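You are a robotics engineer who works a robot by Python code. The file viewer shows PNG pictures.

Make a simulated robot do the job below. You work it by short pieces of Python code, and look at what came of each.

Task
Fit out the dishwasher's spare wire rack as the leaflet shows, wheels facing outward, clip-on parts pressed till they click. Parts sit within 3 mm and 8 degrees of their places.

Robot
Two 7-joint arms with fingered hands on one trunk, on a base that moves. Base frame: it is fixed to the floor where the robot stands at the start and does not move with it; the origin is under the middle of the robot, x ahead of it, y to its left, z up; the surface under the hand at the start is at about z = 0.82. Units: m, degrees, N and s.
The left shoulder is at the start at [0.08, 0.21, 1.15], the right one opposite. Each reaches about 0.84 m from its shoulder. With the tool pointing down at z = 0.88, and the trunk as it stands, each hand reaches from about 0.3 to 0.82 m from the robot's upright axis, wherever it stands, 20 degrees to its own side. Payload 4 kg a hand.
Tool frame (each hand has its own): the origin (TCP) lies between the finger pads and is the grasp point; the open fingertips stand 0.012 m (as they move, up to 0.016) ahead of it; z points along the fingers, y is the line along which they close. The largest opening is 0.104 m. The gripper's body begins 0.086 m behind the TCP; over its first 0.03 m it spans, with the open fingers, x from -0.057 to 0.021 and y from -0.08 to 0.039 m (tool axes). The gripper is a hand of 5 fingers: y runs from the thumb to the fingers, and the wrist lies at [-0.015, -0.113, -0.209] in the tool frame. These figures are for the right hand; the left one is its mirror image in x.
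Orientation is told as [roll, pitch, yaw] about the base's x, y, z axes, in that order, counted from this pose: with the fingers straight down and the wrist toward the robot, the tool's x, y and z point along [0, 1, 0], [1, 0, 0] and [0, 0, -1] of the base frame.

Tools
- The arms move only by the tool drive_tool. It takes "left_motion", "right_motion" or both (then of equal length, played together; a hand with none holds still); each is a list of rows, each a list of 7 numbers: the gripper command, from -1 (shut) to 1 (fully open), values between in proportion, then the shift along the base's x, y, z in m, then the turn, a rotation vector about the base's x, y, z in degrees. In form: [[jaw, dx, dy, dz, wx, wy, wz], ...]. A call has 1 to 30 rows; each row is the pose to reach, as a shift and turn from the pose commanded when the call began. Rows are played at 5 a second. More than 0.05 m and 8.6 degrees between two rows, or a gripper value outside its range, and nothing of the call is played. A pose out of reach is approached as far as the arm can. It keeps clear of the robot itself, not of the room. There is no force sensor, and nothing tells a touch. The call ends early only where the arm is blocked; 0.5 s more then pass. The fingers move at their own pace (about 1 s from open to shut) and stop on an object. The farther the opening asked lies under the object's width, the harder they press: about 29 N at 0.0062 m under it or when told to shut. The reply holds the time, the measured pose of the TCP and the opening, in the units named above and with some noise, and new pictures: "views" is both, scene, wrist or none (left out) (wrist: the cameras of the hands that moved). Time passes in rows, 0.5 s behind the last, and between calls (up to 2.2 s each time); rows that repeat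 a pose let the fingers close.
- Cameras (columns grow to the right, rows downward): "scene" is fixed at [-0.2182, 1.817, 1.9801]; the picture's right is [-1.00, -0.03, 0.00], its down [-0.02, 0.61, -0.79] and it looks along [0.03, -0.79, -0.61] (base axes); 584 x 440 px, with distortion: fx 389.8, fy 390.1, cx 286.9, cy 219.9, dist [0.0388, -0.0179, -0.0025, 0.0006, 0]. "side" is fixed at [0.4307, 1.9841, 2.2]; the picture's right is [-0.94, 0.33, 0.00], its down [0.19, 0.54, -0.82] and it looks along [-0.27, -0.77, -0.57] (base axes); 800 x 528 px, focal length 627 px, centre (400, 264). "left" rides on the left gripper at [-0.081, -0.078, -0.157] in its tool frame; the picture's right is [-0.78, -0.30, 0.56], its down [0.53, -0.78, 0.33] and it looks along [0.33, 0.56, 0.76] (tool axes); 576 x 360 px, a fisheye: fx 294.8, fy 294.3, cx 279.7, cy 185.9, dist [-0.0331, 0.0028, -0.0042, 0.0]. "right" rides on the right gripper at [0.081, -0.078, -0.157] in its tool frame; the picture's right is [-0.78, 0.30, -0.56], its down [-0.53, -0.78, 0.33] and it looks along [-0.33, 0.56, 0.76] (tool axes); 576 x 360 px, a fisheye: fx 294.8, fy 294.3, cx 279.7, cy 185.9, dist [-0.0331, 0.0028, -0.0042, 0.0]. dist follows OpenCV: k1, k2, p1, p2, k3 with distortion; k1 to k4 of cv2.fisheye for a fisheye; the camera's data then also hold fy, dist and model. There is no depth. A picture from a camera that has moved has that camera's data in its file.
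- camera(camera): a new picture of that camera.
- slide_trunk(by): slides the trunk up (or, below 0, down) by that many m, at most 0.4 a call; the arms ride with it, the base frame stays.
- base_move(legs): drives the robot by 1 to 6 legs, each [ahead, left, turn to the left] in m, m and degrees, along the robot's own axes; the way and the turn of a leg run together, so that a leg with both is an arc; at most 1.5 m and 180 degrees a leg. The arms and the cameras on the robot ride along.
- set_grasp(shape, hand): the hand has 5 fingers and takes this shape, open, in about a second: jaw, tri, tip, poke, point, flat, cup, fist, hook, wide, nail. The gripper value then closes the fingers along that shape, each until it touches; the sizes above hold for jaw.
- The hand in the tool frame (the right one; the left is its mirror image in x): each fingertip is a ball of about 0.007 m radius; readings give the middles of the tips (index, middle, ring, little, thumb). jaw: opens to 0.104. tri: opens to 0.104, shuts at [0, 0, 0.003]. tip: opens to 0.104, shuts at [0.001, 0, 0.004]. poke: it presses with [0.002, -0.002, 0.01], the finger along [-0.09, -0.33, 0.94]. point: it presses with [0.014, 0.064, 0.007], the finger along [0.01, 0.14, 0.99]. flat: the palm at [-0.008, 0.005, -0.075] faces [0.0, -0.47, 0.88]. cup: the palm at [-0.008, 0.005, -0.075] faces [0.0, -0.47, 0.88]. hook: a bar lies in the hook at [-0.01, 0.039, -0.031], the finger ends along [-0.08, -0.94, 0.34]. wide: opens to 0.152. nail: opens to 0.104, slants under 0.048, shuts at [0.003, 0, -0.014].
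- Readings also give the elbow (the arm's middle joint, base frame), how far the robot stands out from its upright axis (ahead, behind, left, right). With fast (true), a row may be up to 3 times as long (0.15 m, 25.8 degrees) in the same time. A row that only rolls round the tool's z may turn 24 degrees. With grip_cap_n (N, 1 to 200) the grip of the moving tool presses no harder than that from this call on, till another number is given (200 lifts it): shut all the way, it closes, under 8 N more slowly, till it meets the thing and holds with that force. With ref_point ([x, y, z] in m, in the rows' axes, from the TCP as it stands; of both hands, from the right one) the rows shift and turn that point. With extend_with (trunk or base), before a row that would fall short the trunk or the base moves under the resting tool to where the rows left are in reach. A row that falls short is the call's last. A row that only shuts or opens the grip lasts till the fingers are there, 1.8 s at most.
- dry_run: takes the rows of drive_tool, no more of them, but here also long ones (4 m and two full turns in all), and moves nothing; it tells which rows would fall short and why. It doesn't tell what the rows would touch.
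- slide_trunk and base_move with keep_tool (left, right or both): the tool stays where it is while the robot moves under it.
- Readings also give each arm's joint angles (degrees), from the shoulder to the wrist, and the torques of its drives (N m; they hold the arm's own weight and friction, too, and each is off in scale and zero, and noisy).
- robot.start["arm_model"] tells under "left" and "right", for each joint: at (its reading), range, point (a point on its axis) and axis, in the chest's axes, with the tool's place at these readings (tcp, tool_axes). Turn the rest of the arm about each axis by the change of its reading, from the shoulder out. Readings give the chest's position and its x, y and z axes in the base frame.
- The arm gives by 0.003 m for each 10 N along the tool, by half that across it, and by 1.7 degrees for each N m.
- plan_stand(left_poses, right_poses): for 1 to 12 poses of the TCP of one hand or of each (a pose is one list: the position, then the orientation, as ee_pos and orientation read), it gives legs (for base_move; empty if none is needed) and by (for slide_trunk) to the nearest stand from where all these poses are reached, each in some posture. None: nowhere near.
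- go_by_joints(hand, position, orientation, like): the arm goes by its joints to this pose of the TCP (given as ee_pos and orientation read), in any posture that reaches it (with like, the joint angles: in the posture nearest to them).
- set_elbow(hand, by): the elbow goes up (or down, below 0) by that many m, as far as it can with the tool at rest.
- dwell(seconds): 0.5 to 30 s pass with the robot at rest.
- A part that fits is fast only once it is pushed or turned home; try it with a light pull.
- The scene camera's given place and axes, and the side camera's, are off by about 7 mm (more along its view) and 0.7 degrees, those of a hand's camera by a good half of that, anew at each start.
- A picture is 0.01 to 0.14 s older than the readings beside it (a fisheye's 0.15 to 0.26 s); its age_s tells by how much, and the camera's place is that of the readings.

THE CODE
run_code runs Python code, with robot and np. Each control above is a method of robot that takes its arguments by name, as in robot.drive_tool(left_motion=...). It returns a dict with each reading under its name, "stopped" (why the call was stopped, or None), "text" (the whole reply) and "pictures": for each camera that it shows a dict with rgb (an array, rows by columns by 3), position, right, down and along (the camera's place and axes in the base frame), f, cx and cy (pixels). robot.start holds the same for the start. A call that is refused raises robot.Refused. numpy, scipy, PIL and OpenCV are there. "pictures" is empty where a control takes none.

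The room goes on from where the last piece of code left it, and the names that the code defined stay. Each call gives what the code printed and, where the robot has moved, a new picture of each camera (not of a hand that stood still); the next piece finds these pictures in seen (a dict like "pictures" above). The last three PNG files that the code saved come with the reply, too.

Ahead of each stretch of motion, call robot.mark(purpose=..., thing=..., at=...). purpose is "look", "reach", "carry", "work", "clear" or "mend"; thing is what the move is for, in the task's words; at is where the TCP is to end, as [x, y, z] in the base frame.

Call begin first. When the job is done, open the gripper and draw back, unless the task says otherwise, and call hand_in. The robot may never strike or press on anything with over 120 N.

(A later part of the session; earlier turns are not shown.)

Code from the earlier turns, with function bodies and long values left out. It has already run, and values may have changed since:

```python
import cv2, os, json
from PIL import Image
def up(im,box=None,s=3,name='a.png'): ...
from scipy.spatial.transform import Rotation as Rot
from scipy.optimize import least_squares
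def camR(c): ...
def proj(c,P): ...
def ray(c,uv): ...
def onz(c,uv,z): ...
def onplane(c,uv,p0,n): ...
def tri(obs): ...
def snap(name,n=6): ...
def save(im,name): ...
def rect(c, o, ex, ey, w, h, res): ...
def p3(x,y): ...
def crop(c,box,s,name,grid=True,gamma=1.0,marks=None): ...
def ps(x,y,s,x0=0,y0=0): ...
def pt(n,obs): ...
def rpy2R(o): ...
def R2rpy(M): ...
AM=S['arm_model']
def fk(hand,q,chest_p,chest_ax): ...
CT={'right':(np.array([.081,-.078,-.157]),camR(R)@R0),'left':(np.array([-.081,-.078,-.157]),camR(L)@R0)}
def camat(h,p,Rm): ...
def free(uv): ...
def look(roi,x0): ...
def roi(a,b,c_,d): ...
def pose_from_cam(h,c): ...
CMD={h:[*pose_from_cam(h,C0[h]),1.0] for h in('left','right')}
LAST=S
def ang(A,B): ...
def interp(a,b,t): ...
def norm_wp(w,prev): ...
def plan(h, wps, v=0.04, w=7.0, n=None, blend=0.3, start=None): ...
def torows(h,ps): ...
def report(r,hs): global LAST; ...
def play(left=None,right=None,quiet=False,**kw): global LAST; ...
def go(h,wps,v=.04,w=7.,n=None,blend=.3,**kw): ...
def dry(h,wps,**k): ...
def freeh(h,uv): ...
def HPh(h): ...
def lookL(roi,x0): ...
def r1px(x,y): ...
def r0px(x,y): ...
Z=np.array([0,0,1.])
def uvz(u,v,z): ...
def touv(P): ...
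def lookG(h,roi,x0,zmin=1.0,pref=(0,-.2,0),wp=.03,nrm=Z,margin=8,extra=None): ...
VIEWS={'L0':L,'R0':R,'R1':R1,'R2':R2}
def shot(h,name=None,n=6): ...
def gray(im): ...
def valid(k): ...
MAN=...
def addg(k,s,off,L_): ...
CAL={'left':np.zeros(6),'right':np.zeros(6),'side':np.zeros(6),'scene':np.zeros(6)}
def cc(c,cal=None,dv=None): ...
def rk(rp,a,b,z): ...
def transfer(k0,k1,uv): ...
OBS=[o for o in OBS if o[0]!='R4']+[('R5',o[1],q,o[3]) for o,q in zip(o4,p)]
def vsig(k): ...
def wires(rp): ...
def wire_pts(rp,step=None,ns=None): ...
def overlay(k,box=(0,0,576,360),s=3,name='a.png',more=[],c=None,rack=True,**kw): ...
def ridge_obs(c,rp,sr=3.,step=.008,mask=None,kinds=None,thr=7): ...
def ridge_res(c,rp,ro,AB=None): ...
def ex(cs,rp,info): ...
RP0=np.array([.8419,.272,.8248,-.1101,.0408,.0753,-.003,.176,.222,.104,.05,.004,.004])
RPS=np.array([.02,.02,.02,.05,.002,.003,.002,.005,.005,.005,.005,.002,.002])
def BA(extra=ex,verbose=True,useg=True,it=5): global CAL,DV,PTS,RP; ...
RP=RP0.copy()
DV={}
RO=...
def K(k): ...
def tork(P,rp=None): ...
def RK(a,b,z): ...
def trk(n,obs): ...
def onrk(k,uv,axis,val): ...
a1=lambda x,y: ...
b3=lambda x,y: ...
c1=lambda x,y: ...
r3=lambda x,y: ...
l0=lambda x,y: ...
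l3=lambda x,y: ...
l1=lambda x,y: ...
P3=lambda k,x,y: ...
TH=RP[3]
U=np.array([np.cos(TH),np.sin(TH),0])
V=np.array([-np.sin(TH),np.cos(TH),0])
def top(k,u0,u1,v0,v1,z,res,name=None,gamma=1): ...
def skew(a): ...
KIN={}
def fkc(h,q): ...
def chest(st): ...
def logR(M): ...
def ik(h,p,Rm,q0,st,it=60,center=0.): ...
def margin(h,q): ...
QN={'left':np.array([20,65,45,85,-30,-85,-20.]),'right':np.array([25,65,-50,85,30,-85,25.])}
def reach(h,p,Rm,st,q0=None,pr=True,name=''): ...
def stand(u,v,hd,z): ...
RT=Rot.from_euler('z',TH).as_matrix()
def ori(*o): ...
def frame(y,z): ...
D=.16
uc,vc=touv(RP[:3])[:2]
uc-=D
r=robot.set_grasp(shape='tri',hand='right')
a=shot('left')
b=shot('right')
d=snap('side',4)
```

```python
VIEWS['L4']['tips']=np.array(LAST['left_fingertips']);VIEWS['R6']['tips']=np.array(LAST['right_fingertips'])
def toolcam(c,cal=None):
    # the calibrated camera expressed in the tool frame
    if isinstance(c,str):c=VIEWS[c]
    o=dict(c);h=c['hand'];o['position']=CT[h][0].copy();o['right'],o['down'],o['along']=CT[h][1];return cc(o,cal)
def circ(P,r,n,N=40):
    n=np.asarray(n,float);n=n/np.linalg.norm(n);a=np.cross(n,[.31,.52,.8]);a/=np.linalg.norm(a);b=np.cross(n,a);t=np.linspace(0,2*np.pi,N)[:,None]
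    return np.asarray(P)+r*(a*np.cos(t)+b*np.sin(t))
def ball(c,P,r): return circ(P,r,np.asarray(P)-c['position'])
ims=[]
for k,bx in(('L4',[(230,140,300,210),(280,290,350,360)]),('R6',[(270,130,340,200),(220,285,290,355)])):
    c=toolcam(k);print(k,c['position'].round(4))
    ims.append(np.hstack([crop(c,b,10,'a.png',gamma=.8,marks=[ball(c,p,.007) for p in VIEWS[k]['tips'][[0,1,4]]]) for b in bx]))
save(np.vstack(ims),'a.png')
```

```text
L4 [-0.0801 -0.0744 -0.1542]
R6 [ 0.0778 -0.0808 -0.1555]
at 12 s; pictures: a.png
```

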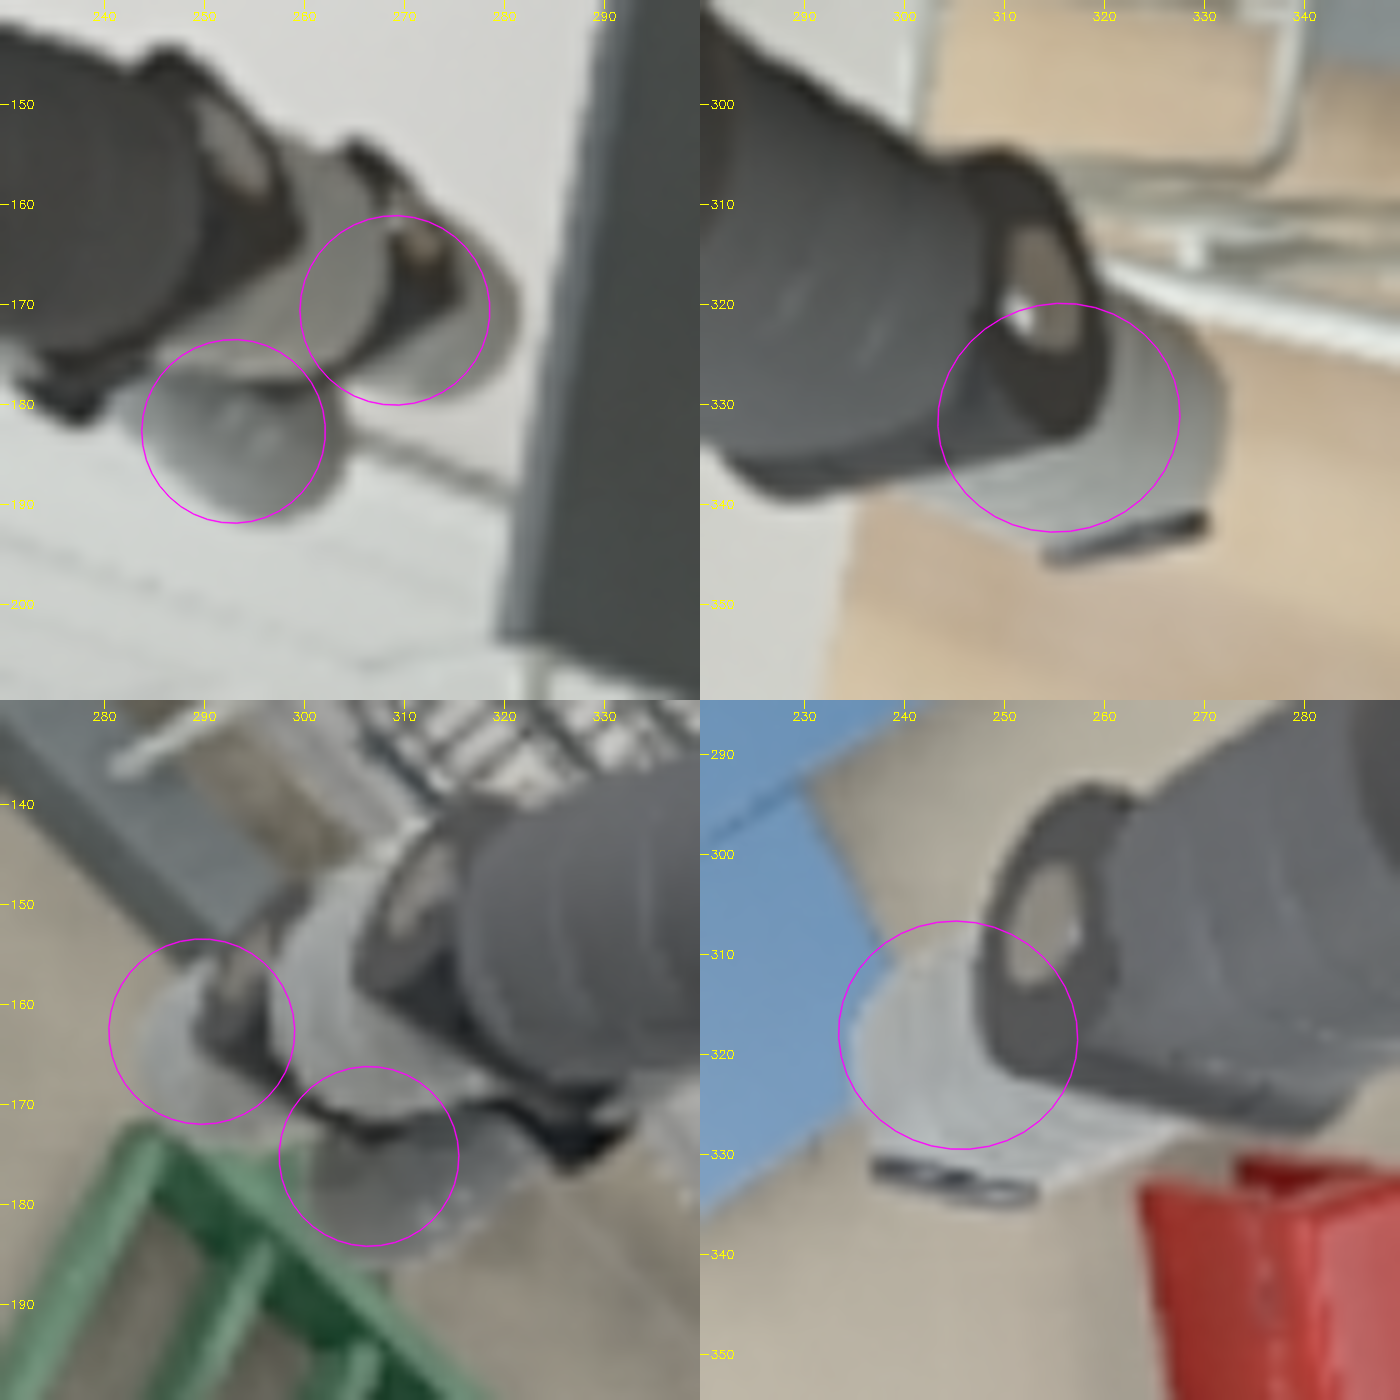

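```python
TIPOBS=[('left',VIEWS['L4']['tips'][0],(272.3,170.3)),('left',VIEWS['L4']['tips'][1],(255.5,183.2)),('left',VIEWS['L4']['tips'][4],(320.3,331)),
('right',VIEWS['R6']['tips'][0],(292.7,164.5)),('right',VIEWS['R6']['tips'][1],(309.5,177.5)),('right',VIEWS['R6']['tips'][4],(247,320))]
REFV={'left':'L0','right':'R0'}
def BA(extra=ex,verbose=True,useg=False,it=5):
    global CAL,PTS,RP,DV
    ids=sorted({o[1] for o in OBS});ix={n:i for i,n in enumerate(ids)}
    vn=sorted({o[0] for o in OBS}|set(RO));vi={n:i for i,n in enumerate(vn)}
    byv={k:(np.array([ix[o[1]] for o in OBS if o[0]==k],int),np.array([o[2] for o in OBS if o[0]==k]).reshape(-1,2),np.array([o[3] for o in OBS if o[0]==k])) for k in vn}
    sg_=np.array([vsig(k) for k in vn])
    def f(x,ret=False):
        cal={'left':x[:6],'right':x[6:12],'side':CAL['side'],'scene':CAL['scene']};rp=x[12:12+len(RP)];dv=x[12+len(RP):].reshape(-1,6)
        cs={k:cc(k,cal,dv[vi[k]]) for k in vn}
        A=np.zeros((len(ids),3,3));b=np.zeros((len(ids),3))
        for k in vn:
            i,uv,sg=byv[k]
            if len(i)==0:continue
            d=ray(cs[k],uv);M=(np.eye(3)-d[:,:,None]*d[:,None,:])/(sg**2)[:,None,None];A[i]+=M;b[i]+=M@cs[k]['position']
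        P=np.linalg.solve(A,b[...,None])[...,0]
        res=[];info={}
        for k in vn:
            i,uv,sg=byv[k]
            if len(i): e=proj(cs[k],P[i])-uv;res.append((e/sg[:,None]).ravel());info[k]=round(float(np.sqrt((e**2).mean())),2)
        if extra: res+=extra(cs,rp,info)
        tc={h:toolcam(REFV[h],cal) for h in REFV};et=np.array([proj(tc[h],p)-uv for h,p,uv in TIPOBS]);info['tips']=et.round(1).tolist()
        if ret:return P,info,dv
        return np.concatenate(res),np.r_[et.ravel()/.8,x[:12]/np.tile([.003]*3+[.006]*3,2),(dv/sg_).ravel(),(rp-RP0)/RPS]
    x=np.r_[CAL['left'],CAL['right'],RP,np.concatenate([DV.get(k,np.zeros(6)) for k in vn])]
    for n_ in range(it):
        e,pr=f(x);r0=np.r_[e,pr];J=np.array([(np.concatenate(f(x+np.eye(len(x))[i]*1e-6))-r0)/1e-6 for i in range(len(x))]).T
        dx=np.zeros(len(x))
        for m_ in range(6):
            rr=r0+J@dx;w=np.r_[1/(1+(rr[:len(e)]/1.5)**2),np.ones(len(pr))];H=J.T@(J*w[:,None]);dx=-np.linalg.solve(H,J.T@(w*r0))
        x=x+dx
        if np.abs(dx).max()<3e-5:break
    P,info,dv=f(x,True);PTS=dict(zip(ids,P));CAL['left']=x[:6];CAL['right']=x[6:12];RP=x[12:12+len(RP)];DV.update(dict(zip(vn,dv)))
    sd=np.sqrt(np.diag(np.linalg.inv(H)))
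    if verbose:
        for h,o in(('left',0),('right',6)): print(h,(CAL[h][:3]*1e3).round(2),np.degrees(CAL[h][3:]).round(2),'sd',(sd[o:o+3]*1e3).round(2),np.degrees(sd[o+3:o+6]).round(2))
        print('rack',RP.round(4),np.degrees(RP[3]),(sd[12:12+len(RP)]*1e3).round(2));print(info)
        print({k:(np.r_[v[:3]*1e3,np.degrees(v[3:])]).round(2).tolist() for k,v in DV.items()})
BA()
for n_ in MAN: print(n_,touv(PTS[n_]).round(4),end='; ')
def sync(h,c=None):
    c=c or snap(h,1);p,Rm=pose_from_cam(h,c);print('sync',h,((p-CMD[h][0])*1e3).round(1),Rot.from_matrix(Rm@CMD[h][1].T).as_rotvec(degrees=True).round(2));CMD[h][0]=p;CMD[h][1]=Rm
sync('left');sync('right')
def jaw(w): return 2*w/.104-1
def rori(*o): return Rot.from_euler('z',RP[3]).as_matrix()@rpy2R(o)
G=RK(-.175,0,.095);Rg=rori(0,-12,0)
wp=[(G+[0,0,.045],Rg,jaw(.035)),(G,Rg,jaw(.035),.02)]
dry('left',wp+[(G-U*.16,Rg,-1)])
st0=[0,0,0,1.15];q=np.array(LAST['left_joint angles'])
for p,Rm,j in plan('left',wp+[(G-U*.16,Rg,-1)]):
    q,e,P=ik('left',p,Rm,q,st0);print(touv(p).round(3),q.round(0),round(e,4),touv(P[3]).round(2),touv(P[5]).round(2))
```

```text
left [-2.4  -1.33  5.17] [-0.15  0.14  0.02] sd [0.33 0.38 0.53] [0.06 0.05 0.06]
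right [-0.52  2.82 -0.15] [-0.11  0.09  0.24] sd [0.39 0.4  0.58] [0.07 0.07 0.06]
rack [ 0.841   0.2657  0.8284 -0.1079  0.04    0.0749 -0.004   0.176   0.2178  0.103   0.0505  0.0028  0.0031] -6.179434478310633 [0.48 0.48 0.6  1.08 0.03 0.06 0.21 0.17 0.18 0.23 0.26 0.17 0.16]
{'L0': 0.18, 'L1': 0.18, 'R0': 0.13, 'R1': 0.05, 'R2': 0.09, 'R3': 0.13, 'R5': 0.13, 'L0r': (319, 0.13), 'L1r': (707, 0.11), 'L3r': (566, 0.09), 'R0r': (228, 0.15), 'R3r': (143, 0.11), 'R5r': (17, 0.1), 'tips': [[-0.2, -0.1], [0.3, -0.8], [-0.8, 0.4], [-1.1, 0.5], [-1.3, -0.2], [1.1, 0.0]]}
{'L0': [0.24, 0.42, -0.31, 0.03, 0.02, 0.0], 'L1': [0.18, -0.65, 0.26, -0.06, -0.18, -0.02], 'L3': [0.02, -0.27, 0.42, -0.02, -0.01, 0.01], 'R0': [0.37, -0.18, -0.12, 0.03, -0.03, -0.06], 'R1': [-0.74, 1.5, 0.5, 0.01, 0.04, 0.07], 'R2': [-0.13, 0.02, -0.81, -0.06, 0.11, -0.04], 'R3': [0.22, -0.34, -1.77, -0.05, 0.01, -0.09], 'R5': [-0.01, 0.03, 0.16, -0.04, -0.0, 0.06]}
w1 [ 0.6741 -0.1334  0.8355]; w2 [ 0.7362 -0.1761  0.8358]; w3 [ 0.471  -0.108   0.8344]; yel [ 0.5513 -0.1143  0.8519]; ringA1 [ 0.6219 -0.0729  0.8429]; ringA2 [ 0.7002 -0.0593  0.8424]; cAc1 [ 0.4594 -0.0496  0.8286]; cAc2 [ 0.4943 -0.0641  0.8279]; cAt1 [ 0.5421 -0.0436  0.8287]; cAt2 [ 0.5576 -0.0074  0.8289]; cBc1 [ 0.6275 -0.2203  0.8297]; cBc2 [ 0.5281 -0.1644  0.823 ]; cBc3 [ 0.5086 -0.1978  0.83  ]; post [0.8065 0.1719 0.8636]; sync left [-1.9  2.9  0.5] [ 0.21  0.02 -0.02]
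sync right [-2.9  1.9  2.3] [0.14 0.14 0.1 ]
14 every row is in reach
left fingertips at the last pose, as now bent (base frame): [[0.564, 0.287, 0.933], [0.567, 0.303, 0.932], [0.492, 0.328, 0.976], [0.49, 0.34, 0.983], [0.45, 0.307, 0.91]]
[0.682 0.436 1.018] [  3.  71.   8.  49. -31. -76.   6.] 0.0002 [0.33 0.26 1.03] [0.57 0.33 1.2 ]
[0.675 0.424 1.011] [  2.  68.  10.  55. -26. -76.   0.] 0.0 [0.32 0.26 1.02] [0.55 0.34 1.2 ]
[0.665 0.408 1.001] [  2.  64.  12.  62. -20. -78.  -6.] 0.0 [0.32 0.25 1.  ] [0.53 0.34 1.19]
[0.656 0.393 0.992] [  2.  60.  15.  68. -13. -79. -12.] 0.0 [0.31 0.25 0.98] [0.51 0.35 1.18]
[0.646 0.377 0.982] [  2.  57.  17.  72.  -6. -80. -18.] 0.0 [0.3  0.25 0.97] [0.5  0.36 1.17]
[0.637 0.362 0.972] [  2.  54.  19.  75.   1. -82. -23.] 0.0 [0.29 0.24 0.96] [0.48 0.37 1.15]
[0.632 0.355 0.958] [  1.  52.  20.  76.   4. -81. -26.] 0.0 [0.28 0.24 0.95] [0.48 0.37 1.14]
[0.632 0.355 0.939] [  1.  50.  20.  76.   5. -79. -26.] 0.0 [0.27 0.24 0.94] [0.48 0.37 1.12]
[0.621 0.355 0.925] [  1.  47.  21.  79.   6. -79. -27.] 0.0 [0.26 0.24 0.93] [0.47 0.37 1.11]
[0.587 0.355 0.923] [  1.  42.  22.  87.   7. -83. -27.] 0.0 [0.24 0.23 0.91] [0.43 0.37 1.1 ]
[0.548 0.355 0.923] [  1.  37.  23.  96.   9. -87. -28.] 0.0 [0.22 0.23 0.9 ] [0.39 0.37 1.1 ]
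[0.51  0.355 0.923] [  1.  32.  24. 104.  12. -91. -29.] 0.0 [0.2  0.23 0.89] [0.36 0.37 1.1 ]
[0.482 0.355 0.923] [  2.  29.  26. 110.  14. -94. -29.] 0.0 [0.19 0.23 0.88] [0.33 0.37 1.1 ]
[0.472 0.355 0.923] [  2.  28.  26. 111.  15. -95. -30.] 0.0001 [0.18 0.23 0.88] [0.32 0.37 1.1 ]
at 12 s; pictures: scene, side
```

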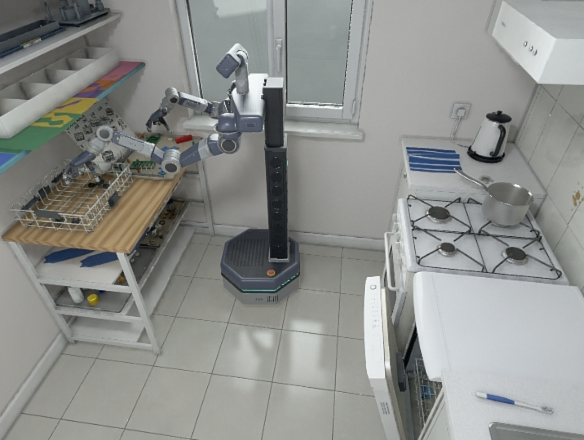

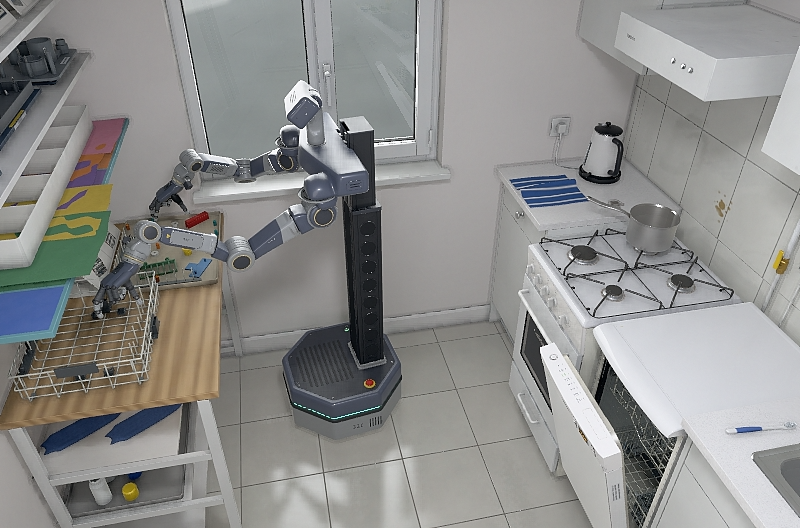

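```python
G=RK(-.1738,0,.094);Rg=rori(0,-10,0)
robot.mark(purpose='reach',thing='the wire rack (front rim)',at=G.tolist())
go('left',[(G+[0,0,.045],Rg,jaw(.035)),(G,Rg,jaw(.035),.015)])
def settle(*hs,n=6,t=.5):
    r=robot.dwell(seconds=t);global LAST;LAST=r;out=[]
    for h in hs:
        c=shot(h,n=n);c['tips']=np.array(r[h+'_fingertips']);c['read']=(np.array(r[h+'_ee_pos']),rpy2R(r[h+'_orientation']));c['tq']=np.array(r[h+'_joint torques']);c['q']=np.array(r[h+'_joint angles']);c['w']=r[h+'_grip_width']
        p,Rm=pose_from_cam(h,c);c['pose']=(p,Rm)
        print(' ',h,'act-cmd',((p-CMD[h][0])*1e3).round(1),Rot.from_matrix(Rm@CMD[h][1].T).as_rotvec(degrees=True).round(2),'read-cmd',((c['read'][0]-CMD[h][0])*1e3).round(1),'w',c['w'],'tips',(c['tips'][[0,1,4]]*1e3).round(1).tolist());out.append(c)
    return out if len(out)>1 else out[0]
c=settle('left')
overlay(c['name'],(150,0,576,360),4,'a.png',c=cc(c))
```

```text
left t 14.4 pos [0.6673, 0.2843, 0.922] [-0.1, -9.8, -6.1] err mm [-0.9 -0.1 -0.4] deg [-0.1  0.2  0.1] w 0.0327 q [1.5, 49.3, 19.8, 74.7, 4.6, -79.1, -25.9]
shot L5
  left act-cmd [-0.9 -1.   0.4] [-0.02  0.15  0.05] read-cmd [-0.9 -0.  -0.2] w 0.0331 tips [[-9.0, 24.5, 3.6], [8.9, 23.7, 4.1], [-0.1, -25.1, 2.8]]
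at 15 s; pictures: scene, left, side, a.png
```

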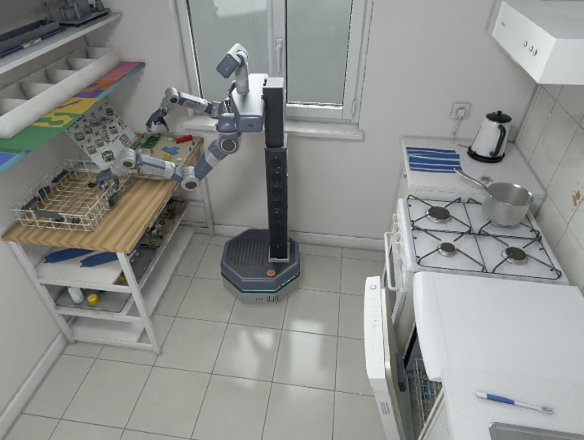

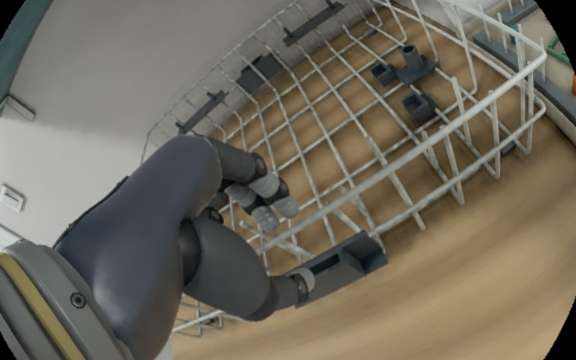

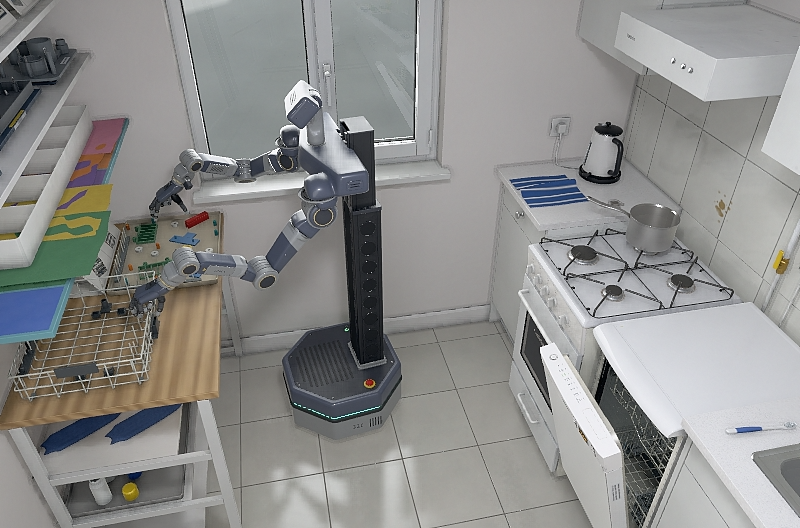

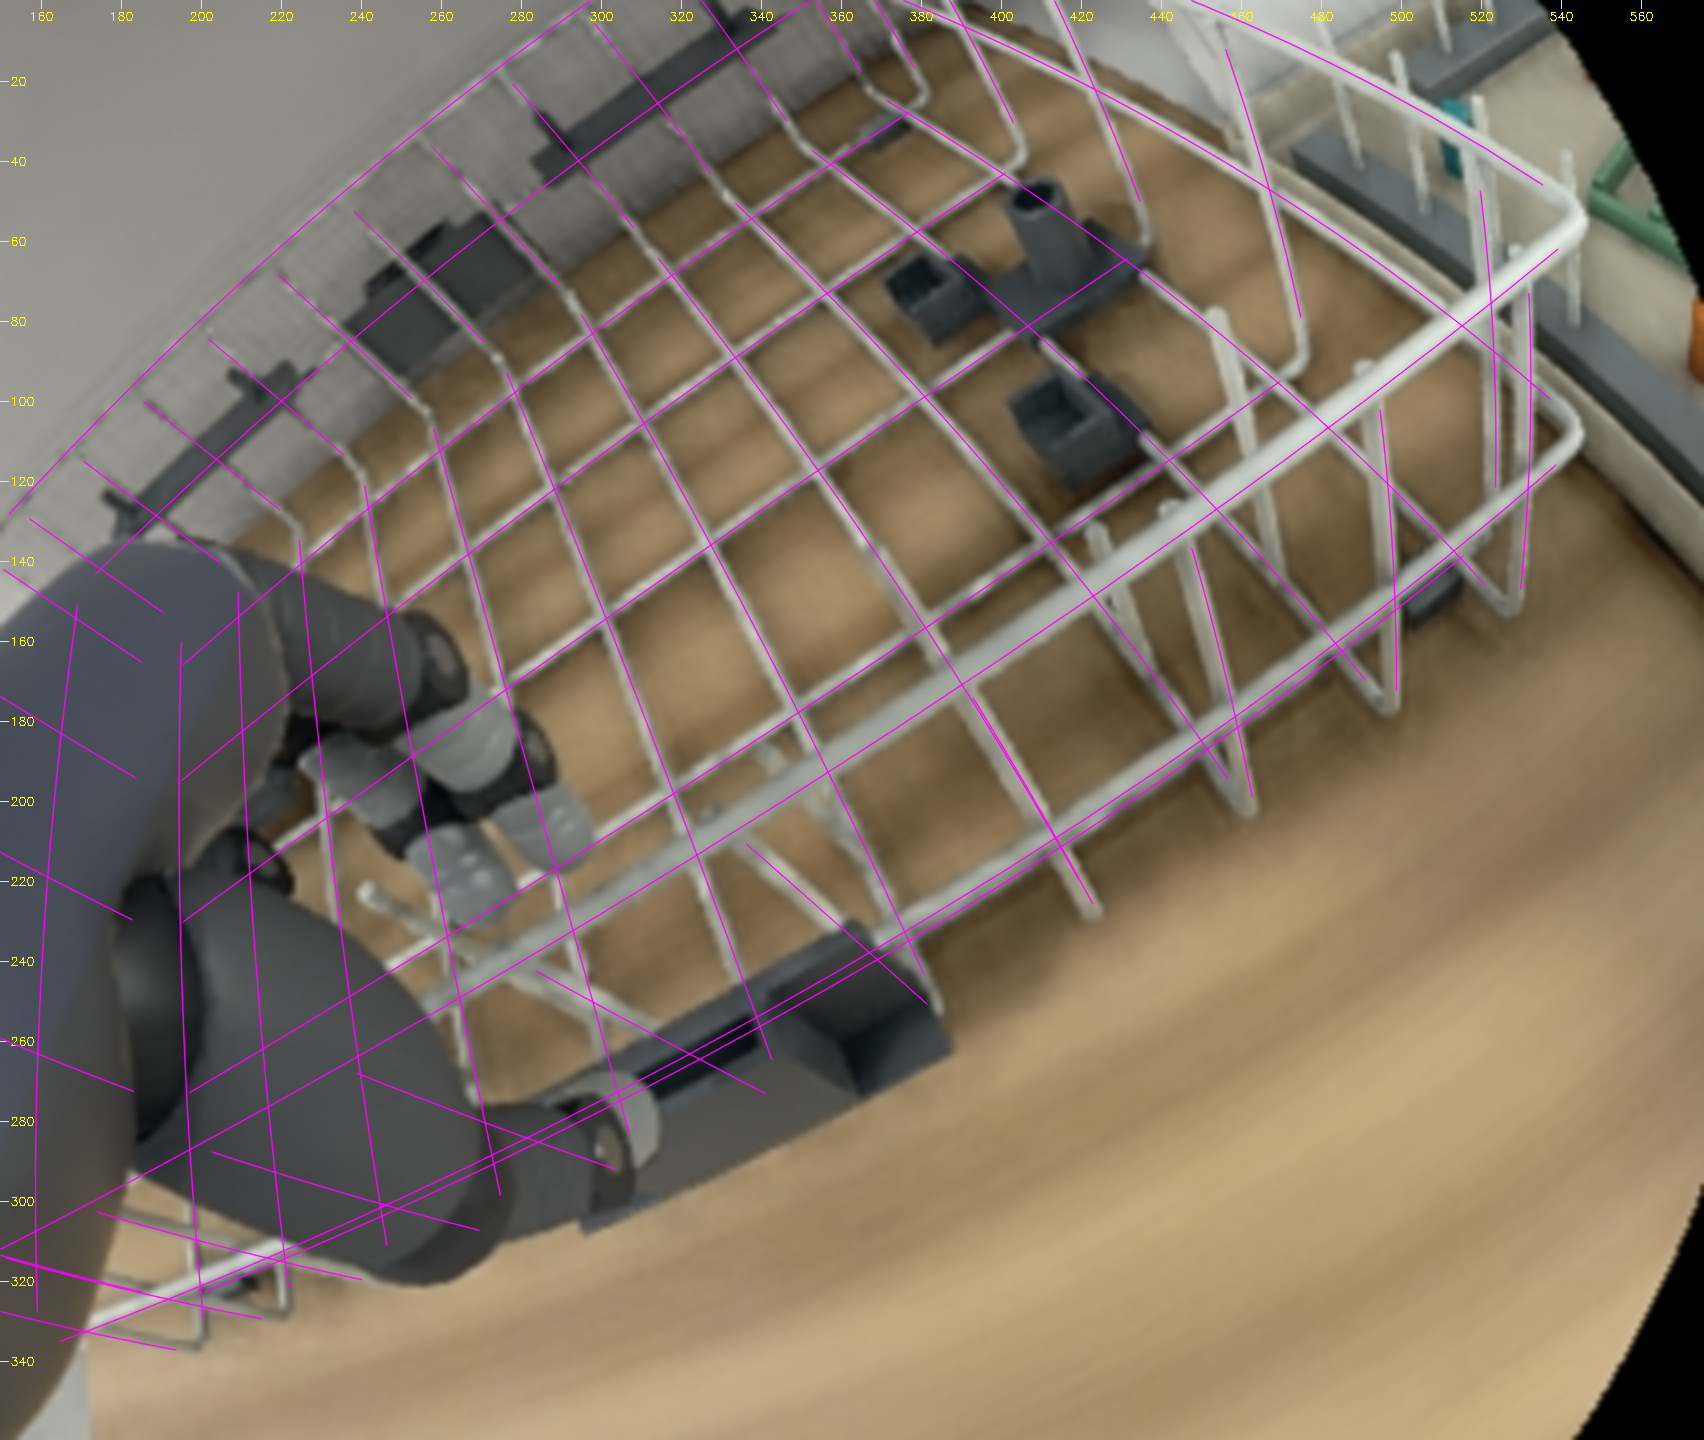

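```python
def handmask(uv,P): return ~((uv[:,0]<320)&(uv[:,1]>130))
DV['L5']=np.zeros(6)
for sr in(3.5,1.5):
    RO['L5']=ridge_obs(K('L5'),RP,sr,mask=handmask);BA(verbose=sr<2)
RP_START=RP.copy()
def fitrack(c,rp,mask=None,srs=(4,2,1.5),free6=False):
    # rack pose (x,y,z,yaw[,tilts]) as seen by the calibrated camera c
    rp=rp.copy()
    for sr in srs:
        ro=ridge_obs(c,rp,sr,mask=mask)
        def f(x):
            r2=rp.copy();r2[:4]+=x[:4];c2=c
            if free6:
                c2=dict(c);Rr=Rot.from_rotvec([x[4],x[5],0]).as_matrix();c2['position']=r2[:3]+Rr.T@(c['position']-r2[:3]);c2['right'],c2['down'],c2['along']=camR(c)@Rr
            return np.r_[ridge_res(c2,r2,ro)/.5,x/.02]
        r=least_squares(f,np.zeros(6 if free6 else 4),loss='cauchy',x_scale=.001);rp[:4]+=r.x[:4]
    e=r.fun[:len(ro)]*.5
    print('fitrack n',len(ro),'med %.2f'%np.median(np.abs(e)),'uvz',touv(rp[:3]).round(4),'yaw %.2f'%np.degrees(rp[3]),np.degrees(r.x[4:]).round(2))
    return rp
fitrack(cc('L5'),RP,handmask);fitrack(cc('L3'),RP,None,free6=True)
def grip(h,j,cap=None,n=1):
    kw={} if cap is None else dict(grip_cap_n=cap)
    return play(**{h:[[CMD[h][0],CMD[h][1],j]]*n},**kw)
robot.mark(purpose='work',thing='the wire rack: draw it forward from the wall',at=(G-U*.16).tolist())
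grip('left',-1,20)
q0=np.array(LAST['left_joint torques'])
go('left',[(G-U*.007,Rg,-1,.004)])
c=settle('left');print(c['tq']-q0)
rp=fitrack(cc(c),RP+np.r_[-U*.005,np.zeros(10)],handmask,srs=(7,3,1.5))
```

```text
left [-2.37 -1.15  5.11] [-0.2   0.13  0.03] sd [0.31 0.34 0.5 ] [0.05 0.04 0.05]
right [-0.54  2.75 -0.29] [-0.12  0.07  0.21] sd [0.38 0.39 0.57] [0.07 0.07 0.05]
rack [ 0.8413  0.2657  0.8287 -0.1084  0.04    0.0749 -0.0038  0.1761  0.2178  0.103   0.0505  0.0029  0.0031] -6.20917173211228 [0.45 0.42 0.55 1.02 0.03 0.06 0.18 0.16 0.16 0.18 0.19 0.14 0.13]
{'L0': 0.17, 'L1': 0.19, 'R0': 0.13, 'R1': 0.05, 'R2': 0.09, 'R3': 0.13, 'R5': 0.13, 'L0r': (319, 0.13), 'L1r': (707, 0.11), 'L3r': (566, 0.09), 'R0r': (228, 0.14), 'R3r': (143, 0.11), 'R5r': (17, 0.13), 'L5r': (445, 0.09), 'tips': [[-0.3, -0.0], [0.2, -0.8], [-1.0, 0.4], [-1.2, 0.6], [-1.4, -0.1], [1.1, 0.0]]}
{'L0': [0.07, 0.37, -0.24, 0.03, 0.04, -0.02], 'L1': [-0.06, -0.93, 0.39, -0.05, -0.17, -0.03], 'L3': [-0.18, -0.53, 0.47, -0.03, -0.0, 0.02], 'R0': [0.36, -0.18, -0.16, 0.03, -0.03, -0.06], 'R1': [-0.62, 1.39, 0.6, 0.02, 0.03, 0.07], 'R2': [-0.06, -0.16, -0.61, -0.06, 0.1, -0.03], 'R3': [0.26, -0.45, -1.7, -0.05, 0.0, -0.09], 'R5': [0.02, -0.02, 0.17, -0.04, -0.0, 0.06], 'L5': [0.51, 0.31, -0.14, 0.0, -0.03, 0.01]}
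fitrack n 444 med 0.10 uvz [0.8081 0.3555 0.8291] yaw -6.21 []
fitrack n 565 med 0.09 uvz [0.8069 0.3547 0.8284] yaw -6.20 [ 0.06 -0.03]
left t 16.4 pos [0.6665, 0.2825, 0.9223] [0.0, -9.8, -6.1] err mm [-1.7 -1.9 -0.1] deg [0.  0.2 0.1] w 0.0001 q [1.6, 49.4, 19.8, 74.7, 4.5, -79.1, -25.8]
left t 17.5 pos [0.6607, 0.2831, 0.9221] [-0.2, -9.6, -5.8] err mm [-0.5 -2.1 -0.3] deg [-0.2  0.4  0.3] w 0.0001 q [1.4, 48.4, 19.9, 76.6, 4.7, -80.2, -25.6]
shot L6
  left act-cmd [ 1.7 -1.9 -0.7] [-0.2   0.43  0.25] read-cmd [ 0.1 -2.3  0.1] w 0.0001 tips [[-8.3, 5.1, 4.9], [9.6, -2.1, 2.4], [-3.0, 0.2, 0.5]]
[ 0.63  0.26  0.28  1.7  -0.26 -0.16 -0.16]
fitrack n 442 med 0.10 uvz [0.8053 0.3544 0.8289] yaw -6.39 []
at 18 s; pictures: scene, left, side
```

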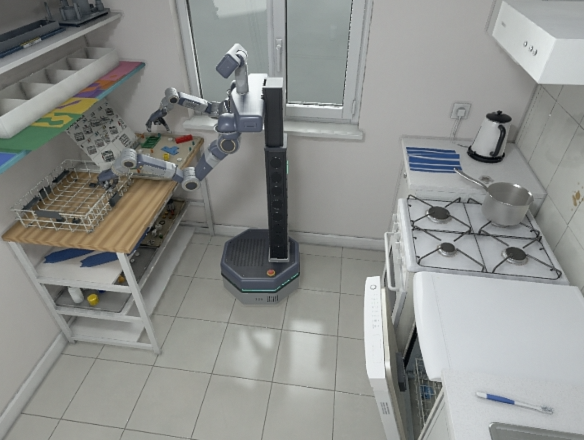

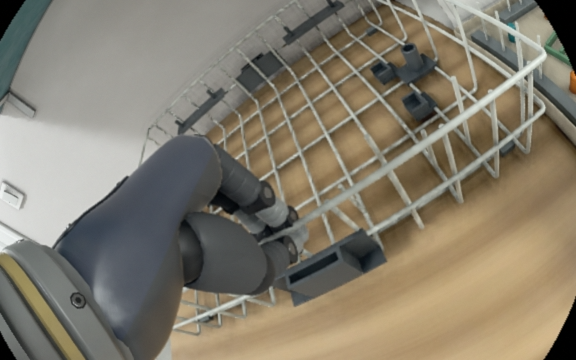

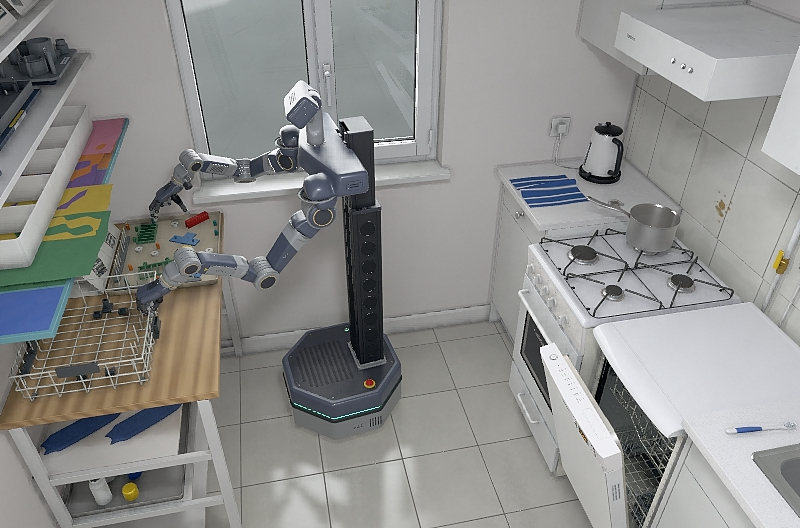

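```python
go('left',[(G-U*.153,Rg,-1,.025)])
c=settle('left')
rp=rp.copy();rp[:3]-=U*.146
for dyaw in (0,):
    rp=fitrack(cc(c),rp,handmask,srs=(8,4,2,1.5))
RP=rp
overlay(c['name'],(150,0,576,360),3,'a.png',c=cc(c))
```

```text
left t 20.1 pos [0.5186, 0.2985, 0.921] [-0.2, -9.7, -5.8] err mm [ 2.5 -2.5 -1.4] deg [-0.2  0.3  0.3] w 0.0001 q [1.9, 30.7, 25.5, 108.9, 12.1, -96.8, -28.7]
shot L7
  left act-cmd [ 3.1 -1.7 -0.4] [-0.14  0.4   0.53] read-cmd [ 2.4 -2.4 -1.4] w 0.0001 tips [[-11.3, 3.9, 4.8], [9.6, -2.1, 2.4], [-0.6, -0.7, 0.9]]
fitrack n 525 med 0.10 uvz [0.6603 0.3463 0.8288] yaw -9.80 []
at 21 s; pictures: scene, left, side, a.png
```

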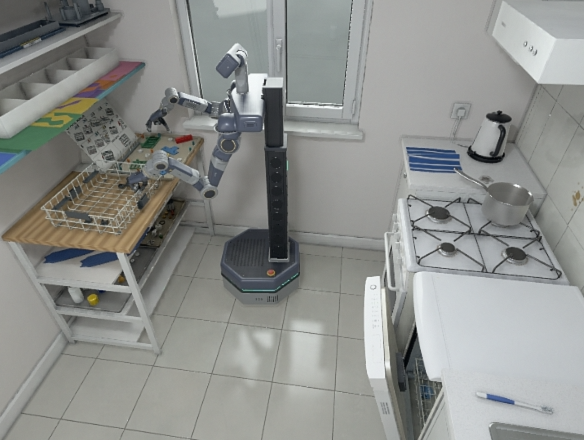

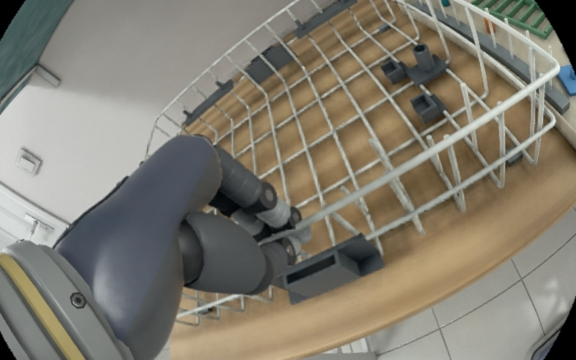

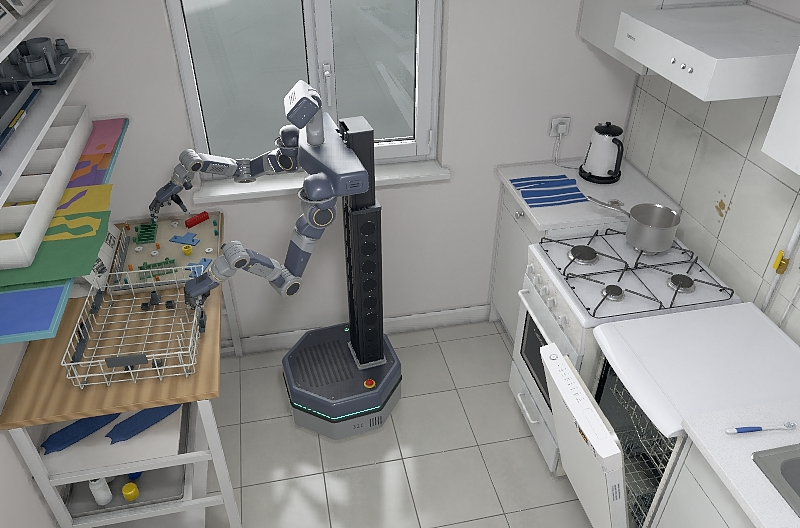

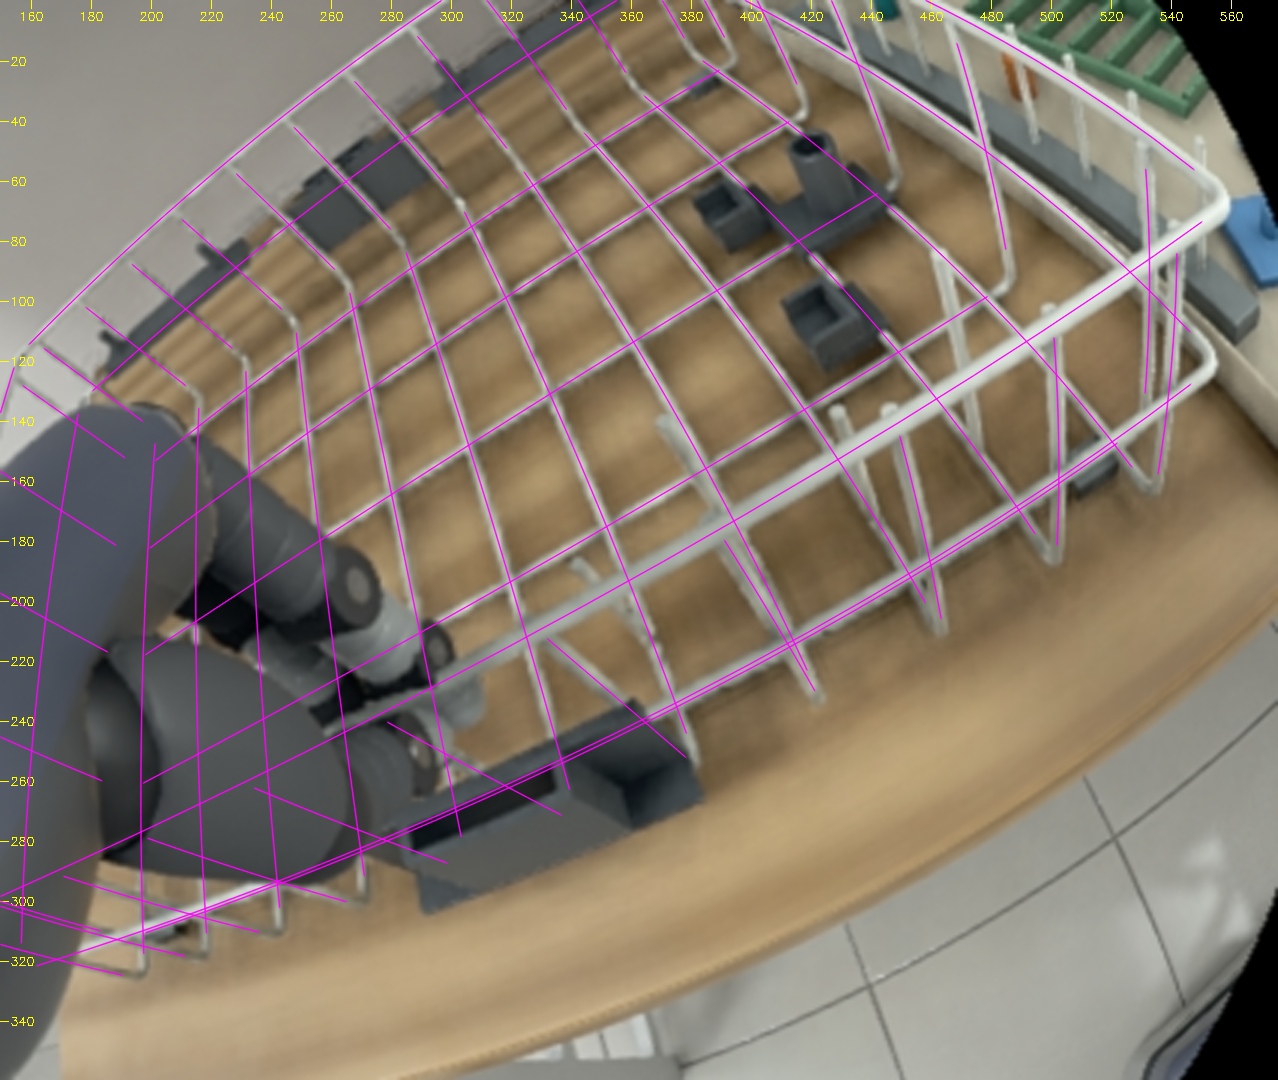

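```python
def RA(): return RK(1,0,0)-RK(0,0,0)
def RB(): return RK(0,1,0)-RK(0,0,0)
def hz(deg): return frame(-Z*np.cos(np.radians(deg))+RB()*np.sin(np.radians(deg)),RA())
KP=[('right','pickA',uvz(.484,-.04,.84),ori(0,0,-48)),('right','nearcar',RK(-.199,.04,.08),hz(25)),('right','nearcar hi',RK(-.205,.04,.125),hz(25)),
('right','near wheel L',RK(-.22,.04,.08),hz(25)),('right','near wheel R',RK(-.22,-.04,.08),hz(25)),
('right','pickB',uvz(.535,-.19,.84),ori(0,0,0)),('right','w1',uvz(.674,-.133,.835),ori(0,0,0)),('right','w3',uvz(.471,-.108,.835),ori(0,0,0)),
('left','press near',RK(-.187,0,.11),rori(0,0,0)),('left','far car',RK(.185,0,.11),rori(0,0,0)),('left','far car hi',RK(.185,0,.14),rori(0,0,0)),
('left','handover',uvz(.52,.05,1.0),frame(-V*.6+Z*.8,-V*.8-Z*.6)),('right','handover',uvz(.52,.03,1.01),frame(U,V*.6-Z*.8))]
for s_ in [(.08,.17,0,1.27),(.09,.2,-5,1.27),(.08,.2,-10,1.27)]:
    st=stand(*s_);print('--',s_)
    for h,nm,p,Rm in KP: reach(h,p,Rm,st,name=nm)
```

```text
-- (0.08, 0.17, 0, 1.27)
pickA right err 0.0 margin 20 [  73.   25. -111.  105.  -14.  -95.   87.] elbow [ 0.18 -0.17  1.  ] wrist [0.4  0.03 1.05]
nearcar right err 0.0 margin 32 [-43.  45. -74.  61. -14. -83. -53.] elbow [0.33 0.09 1.05] wrist [0.25 0.38 1.02]
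nearcar hi right err 0.0 margin 26 [-40.  51. -79.  69.  -7. -89. -54.] elbow [0.35 0.1  1.08] wrist [0.25 0.38 1.06]
near wheel L right err 0.0 margin 30 [-45.  45. -75.  62. -14. -85. -51.] elbow [0.32 0.09 1.05] wrist [0.23 0.38 1.02]
near wheel R right err 0.0 margin 30 [-29.  25. -71.  82. -33. -85. -64.] elbow [0.28 0.   1.  ] wrist [0.23 0.3  1.02]
pickB right err 0.0 margin 46 [ 54.   8. -24.  94.  22. -69. -31.] elbow [ 0.17 -0.06  0.97] wrist [ 0.42 -0.21  1.05]
w1 right err 0.0 margin 60 [ 46.  35. -53.  69.  26. -55.   2.] elbow [ 0.26 -0.17  1.02] wrist [ 0.56 -0.15  1.04]
w3 right err 0.0 margin 37 [ 47. -12. -20. 110.  14. -66. -31.] elbow [0.1  0.02 0.98] wrist [ 0.36 -0.12  1.04]
press near left err 0.0 margin 21 [-45.  -6.  42. 126.   4. -85.   2.] elbow [0.12 0.41 0.97] wrist [0.36 0.38 1.15]
far car left err 0.0 margin 16 [ -8.  70.  33.  18. -26. -49.  -8.] elbow [0.43 0.33 1.15] wrist [0.73 0.36 1.15]
far car hi left err 0.0 margin 21 [ -9.  71.  33.  23. -26. -54.  -9.] elbow [0.43 0.33 1.16] wrist [0.73 0.36 1.18]
handover left err 0.0 margin 33 [-31.  23.  24.  75.  80. -82. -84.] elbow [0.24 0.32 0.99] wrist [0.54 0.29 1.03]
handover right err 0.0 margin 29 [ 59.  13. -48. 118.  44. -86.  18.] elbow [ 0.18 -0.09  0.98] wrist [ 0.41 -0.11  1.17]
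-- (0.09, 0.2, -5, 1.27)
pickA right err 0.0 margin 24 [  72.   25. -110.  105.  -13.  -91.   82.] elbow [ 0.16 -0.15  1.  ] wrist [0.4  0.03 1.05]
nearcar right err 0.0 margin 32 [-42.  41. -74.  67. -18. -83. -56.] elbow [0.32 0.08 1.04] wrist [0.25 0.38 1.02]
nearcar hi right err 0.0 margin 25 [-40.  47. -79.  74. -11. -90. -56.] elbow [0.34 0.09 1.06] wrist [0.25 0.38 1.06]
near wheel L right err 0.0 margin 30 [-44.  40. -74.  68. -19. -85. -55.] elbow [0.31 0.09 1.04] wrist [0.23 0.38 1.02]
near wheel R right err 0.0 margin 33 [-26.  19. -71.  87. -38. -82. -69.] elbow [0.24 0.   0.99] wrist [0.23 0.3  1.02]
pickB right err 0.0 margin 46 [ 55.  13. -30.  90.  25. -69. -32.] elbow [ 0.17 -0.06  0.97] wrist [ 0.42 -0.21  1.05]
w1 right err 0.0 margin 62 [ 42.  38. -54.  64.  31. -53.  -0.] elbow [ 0.26 -0.16  1.03] wrist [ 0.56 -0.15  1.04]
w3 right err 0.0 margin 40 [ 48.  -9. -22. 107.  17. -68. -34.] elbow [0.11 0.03 0.98] wrist [ 0.36 -0.12  1.04]
press near left err 0.0 margin 16 [-44. -13.  36. 131.   0. -84.  12.] elbow [0.12 0.46 0.98] wrist [0.36 0.38 1.15]
far car left err 0.0 margin 33 [-11.  63.  36.  35. -26. -56. -10.] elbow [0.44 0.32 1.12] wrist [0.73 0.36 1.15]
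far car hi left err 0.0 margin 36 [-11.  65.  37.  38. -27. -60. -10.] elbow [0.44 0.32 1.13] wrist [0.73 0.36 1.18]
handover left err 0.0 margin 36 [-37.  20.  32.  80.  79. -79. -84.] elbow [0.24 0.34 0.98] wrist [0.54 0.29 1.03]
handover right err 0.0 margin 31 [ 62.  19. -55. 115.  50. -84.  18.] elbow [ 0.17 -0.1   0.98] wrist [ 0.41 -0.11  1.17]
-- (0.08, 0.2, -10, 1.27)
pickA right err 0.0 margin 32 [ 34.   3. -57. 100. -30. -83.  60.] elbow [ 0.11 -0.03  0.97] wrist [0.4  0.03 1.05]
nearcar right err 0.0 margin 36 [-45.  43. -74.  64. -16. -79. -57.] elbow [0.3  0.08 1.05] wrist [0.25 0.38 1.02]
nearcar hi right err 0.0 margin 29 [-43.  49. -78.  71. -10. -86. -58.] elbow [0.32 0.09 1.07] wrist [0.25 0.38 1.06]
near wheel L right err 0.0 margin 34 [-47.  42. -74.  65. -17. -81. -56.] elbow [0.29 0.09 1.05] wrist [0.23 0.38 1.02]
near wheel R right err 0.0 margin 36 [-28.  24. -73.  84. -33. -79. -68.] elbow [ 0.24 -0.    0.99] wrist [0.23 0.3  1.02]
pickB right err 0.0 margin 50 [ 56.  20. -44.  85.  28. -65. -23.] elbow [ 0.15 -0.1   0.98] wrist [ 0.42 -0.21  1.05]
w1 right err 0.0 margin 54 [ 32.  44. -55.  56.  34. -49.   1.] elbow [ 0.26 -0.16  1.05] wrist [ 0.56 -0.15  1.04]
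w3 right err 0.0 margin 44 [ 49.  -4. -33. 103.  15. -67. -28.] elbow [0.1  0.01 0.97] wrist [ 0.36 -0.12  1.04]
press near left err 0.0 margin 15 [-41. -17.  40. 132.   3. -83.  14.] elbow [0.12 0.47 0.99] wrist [0.36 0.38 1.15]
far car left err 0.0 margin 37 [ -6.  61.  39.  39. -26. -57. -12.] elbow [0.44 0.31 1.11] wrist [0.73 0.36 1.15]
far car hi left err 0.0 margin 40 [ -7.  63.  39.  42. -27. -61. -13.] elbow [0.44 0.31 1.12] wrist [0.73 0.36 1.18]
handover left err 0.0 margin 35 [-33.  18.  33.  82.  79. -80. -83.] elbow [0.24 0.34 0.98] wrist [0.54 0.29 1.03]
handover right err 0.0 margin 38 [ 57.  29. -63. 109.  54. -75.  24.] elbow [ 0.16 -0.15  1.  ] wrist [ 0.41 -0.11  1.17]
at 21 s; pictures: none, as the robot has not moved
```

```python
robot.mark(purpose='clear',thing='the wire rack',at=(CMD['left'][0]+[0,0,.07]).tolist())
grip('left',jaw(.03),quiet=True) if False else play(left=[[CMD['left'][0],CMD['left'][1],jaw(.03)]],quiet=True)
go('left',[(CMD['left'][0]+[0,0,.03],None,jaw(.03),.02),(uvz(.55,.40,1.0),ori(0,-8,-25),jaw(.03))])
robot.mark(purpose='reach',thing='first wheel carrier',at=uvz(.484,-.04,.84).tolist())
r=robot.slide_trunk(by=.12,keep_tool='both');report(r,['left','right']);print(r['chest position'],touv(r['left_elbow']),touv(r['right_elbow']))
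```

```text
left t 24.2 pos [0.5908, 0.3356, 1.0001] [-0.4, -7.7, -31.1] err mm [ 0.8 -2.6  0.1] deg [-0.2  0.5  0.1] w 0.0313 q [15.7, 60.0, 21.2, 75.1, 21.6, -108.6, -50.1]
left t 26.6 pos [0.5904, 0.337, 0.999] [-0.2, -7.9, -31.2] err mm [ 0.4 -1.2 -1. ] deg [-0.1  0.2 -0. ] w 0.0313 q [14.0, 45.4, 24.2, 73.8, 23.4, -95.6, -58.9]
right t 26.6 pos [0.5665, -0.2485, 0.9608] [-4.7, 0.2, 0.2] err mm [-0.6 -0.4 -1.5] deg [0.2 0.1 0.1] w 0.1022 q [50.9, 51.3, -71.7, 92.8, 29.0, -75.4, 27.5]
[0.0041, 0.0004, 1.2694] [0.24761883 0.28052019 1.0476    ] [ 0.2521294  -0.37594117  1.0779    ]
at 27 s; pictures: scene, left, side
```

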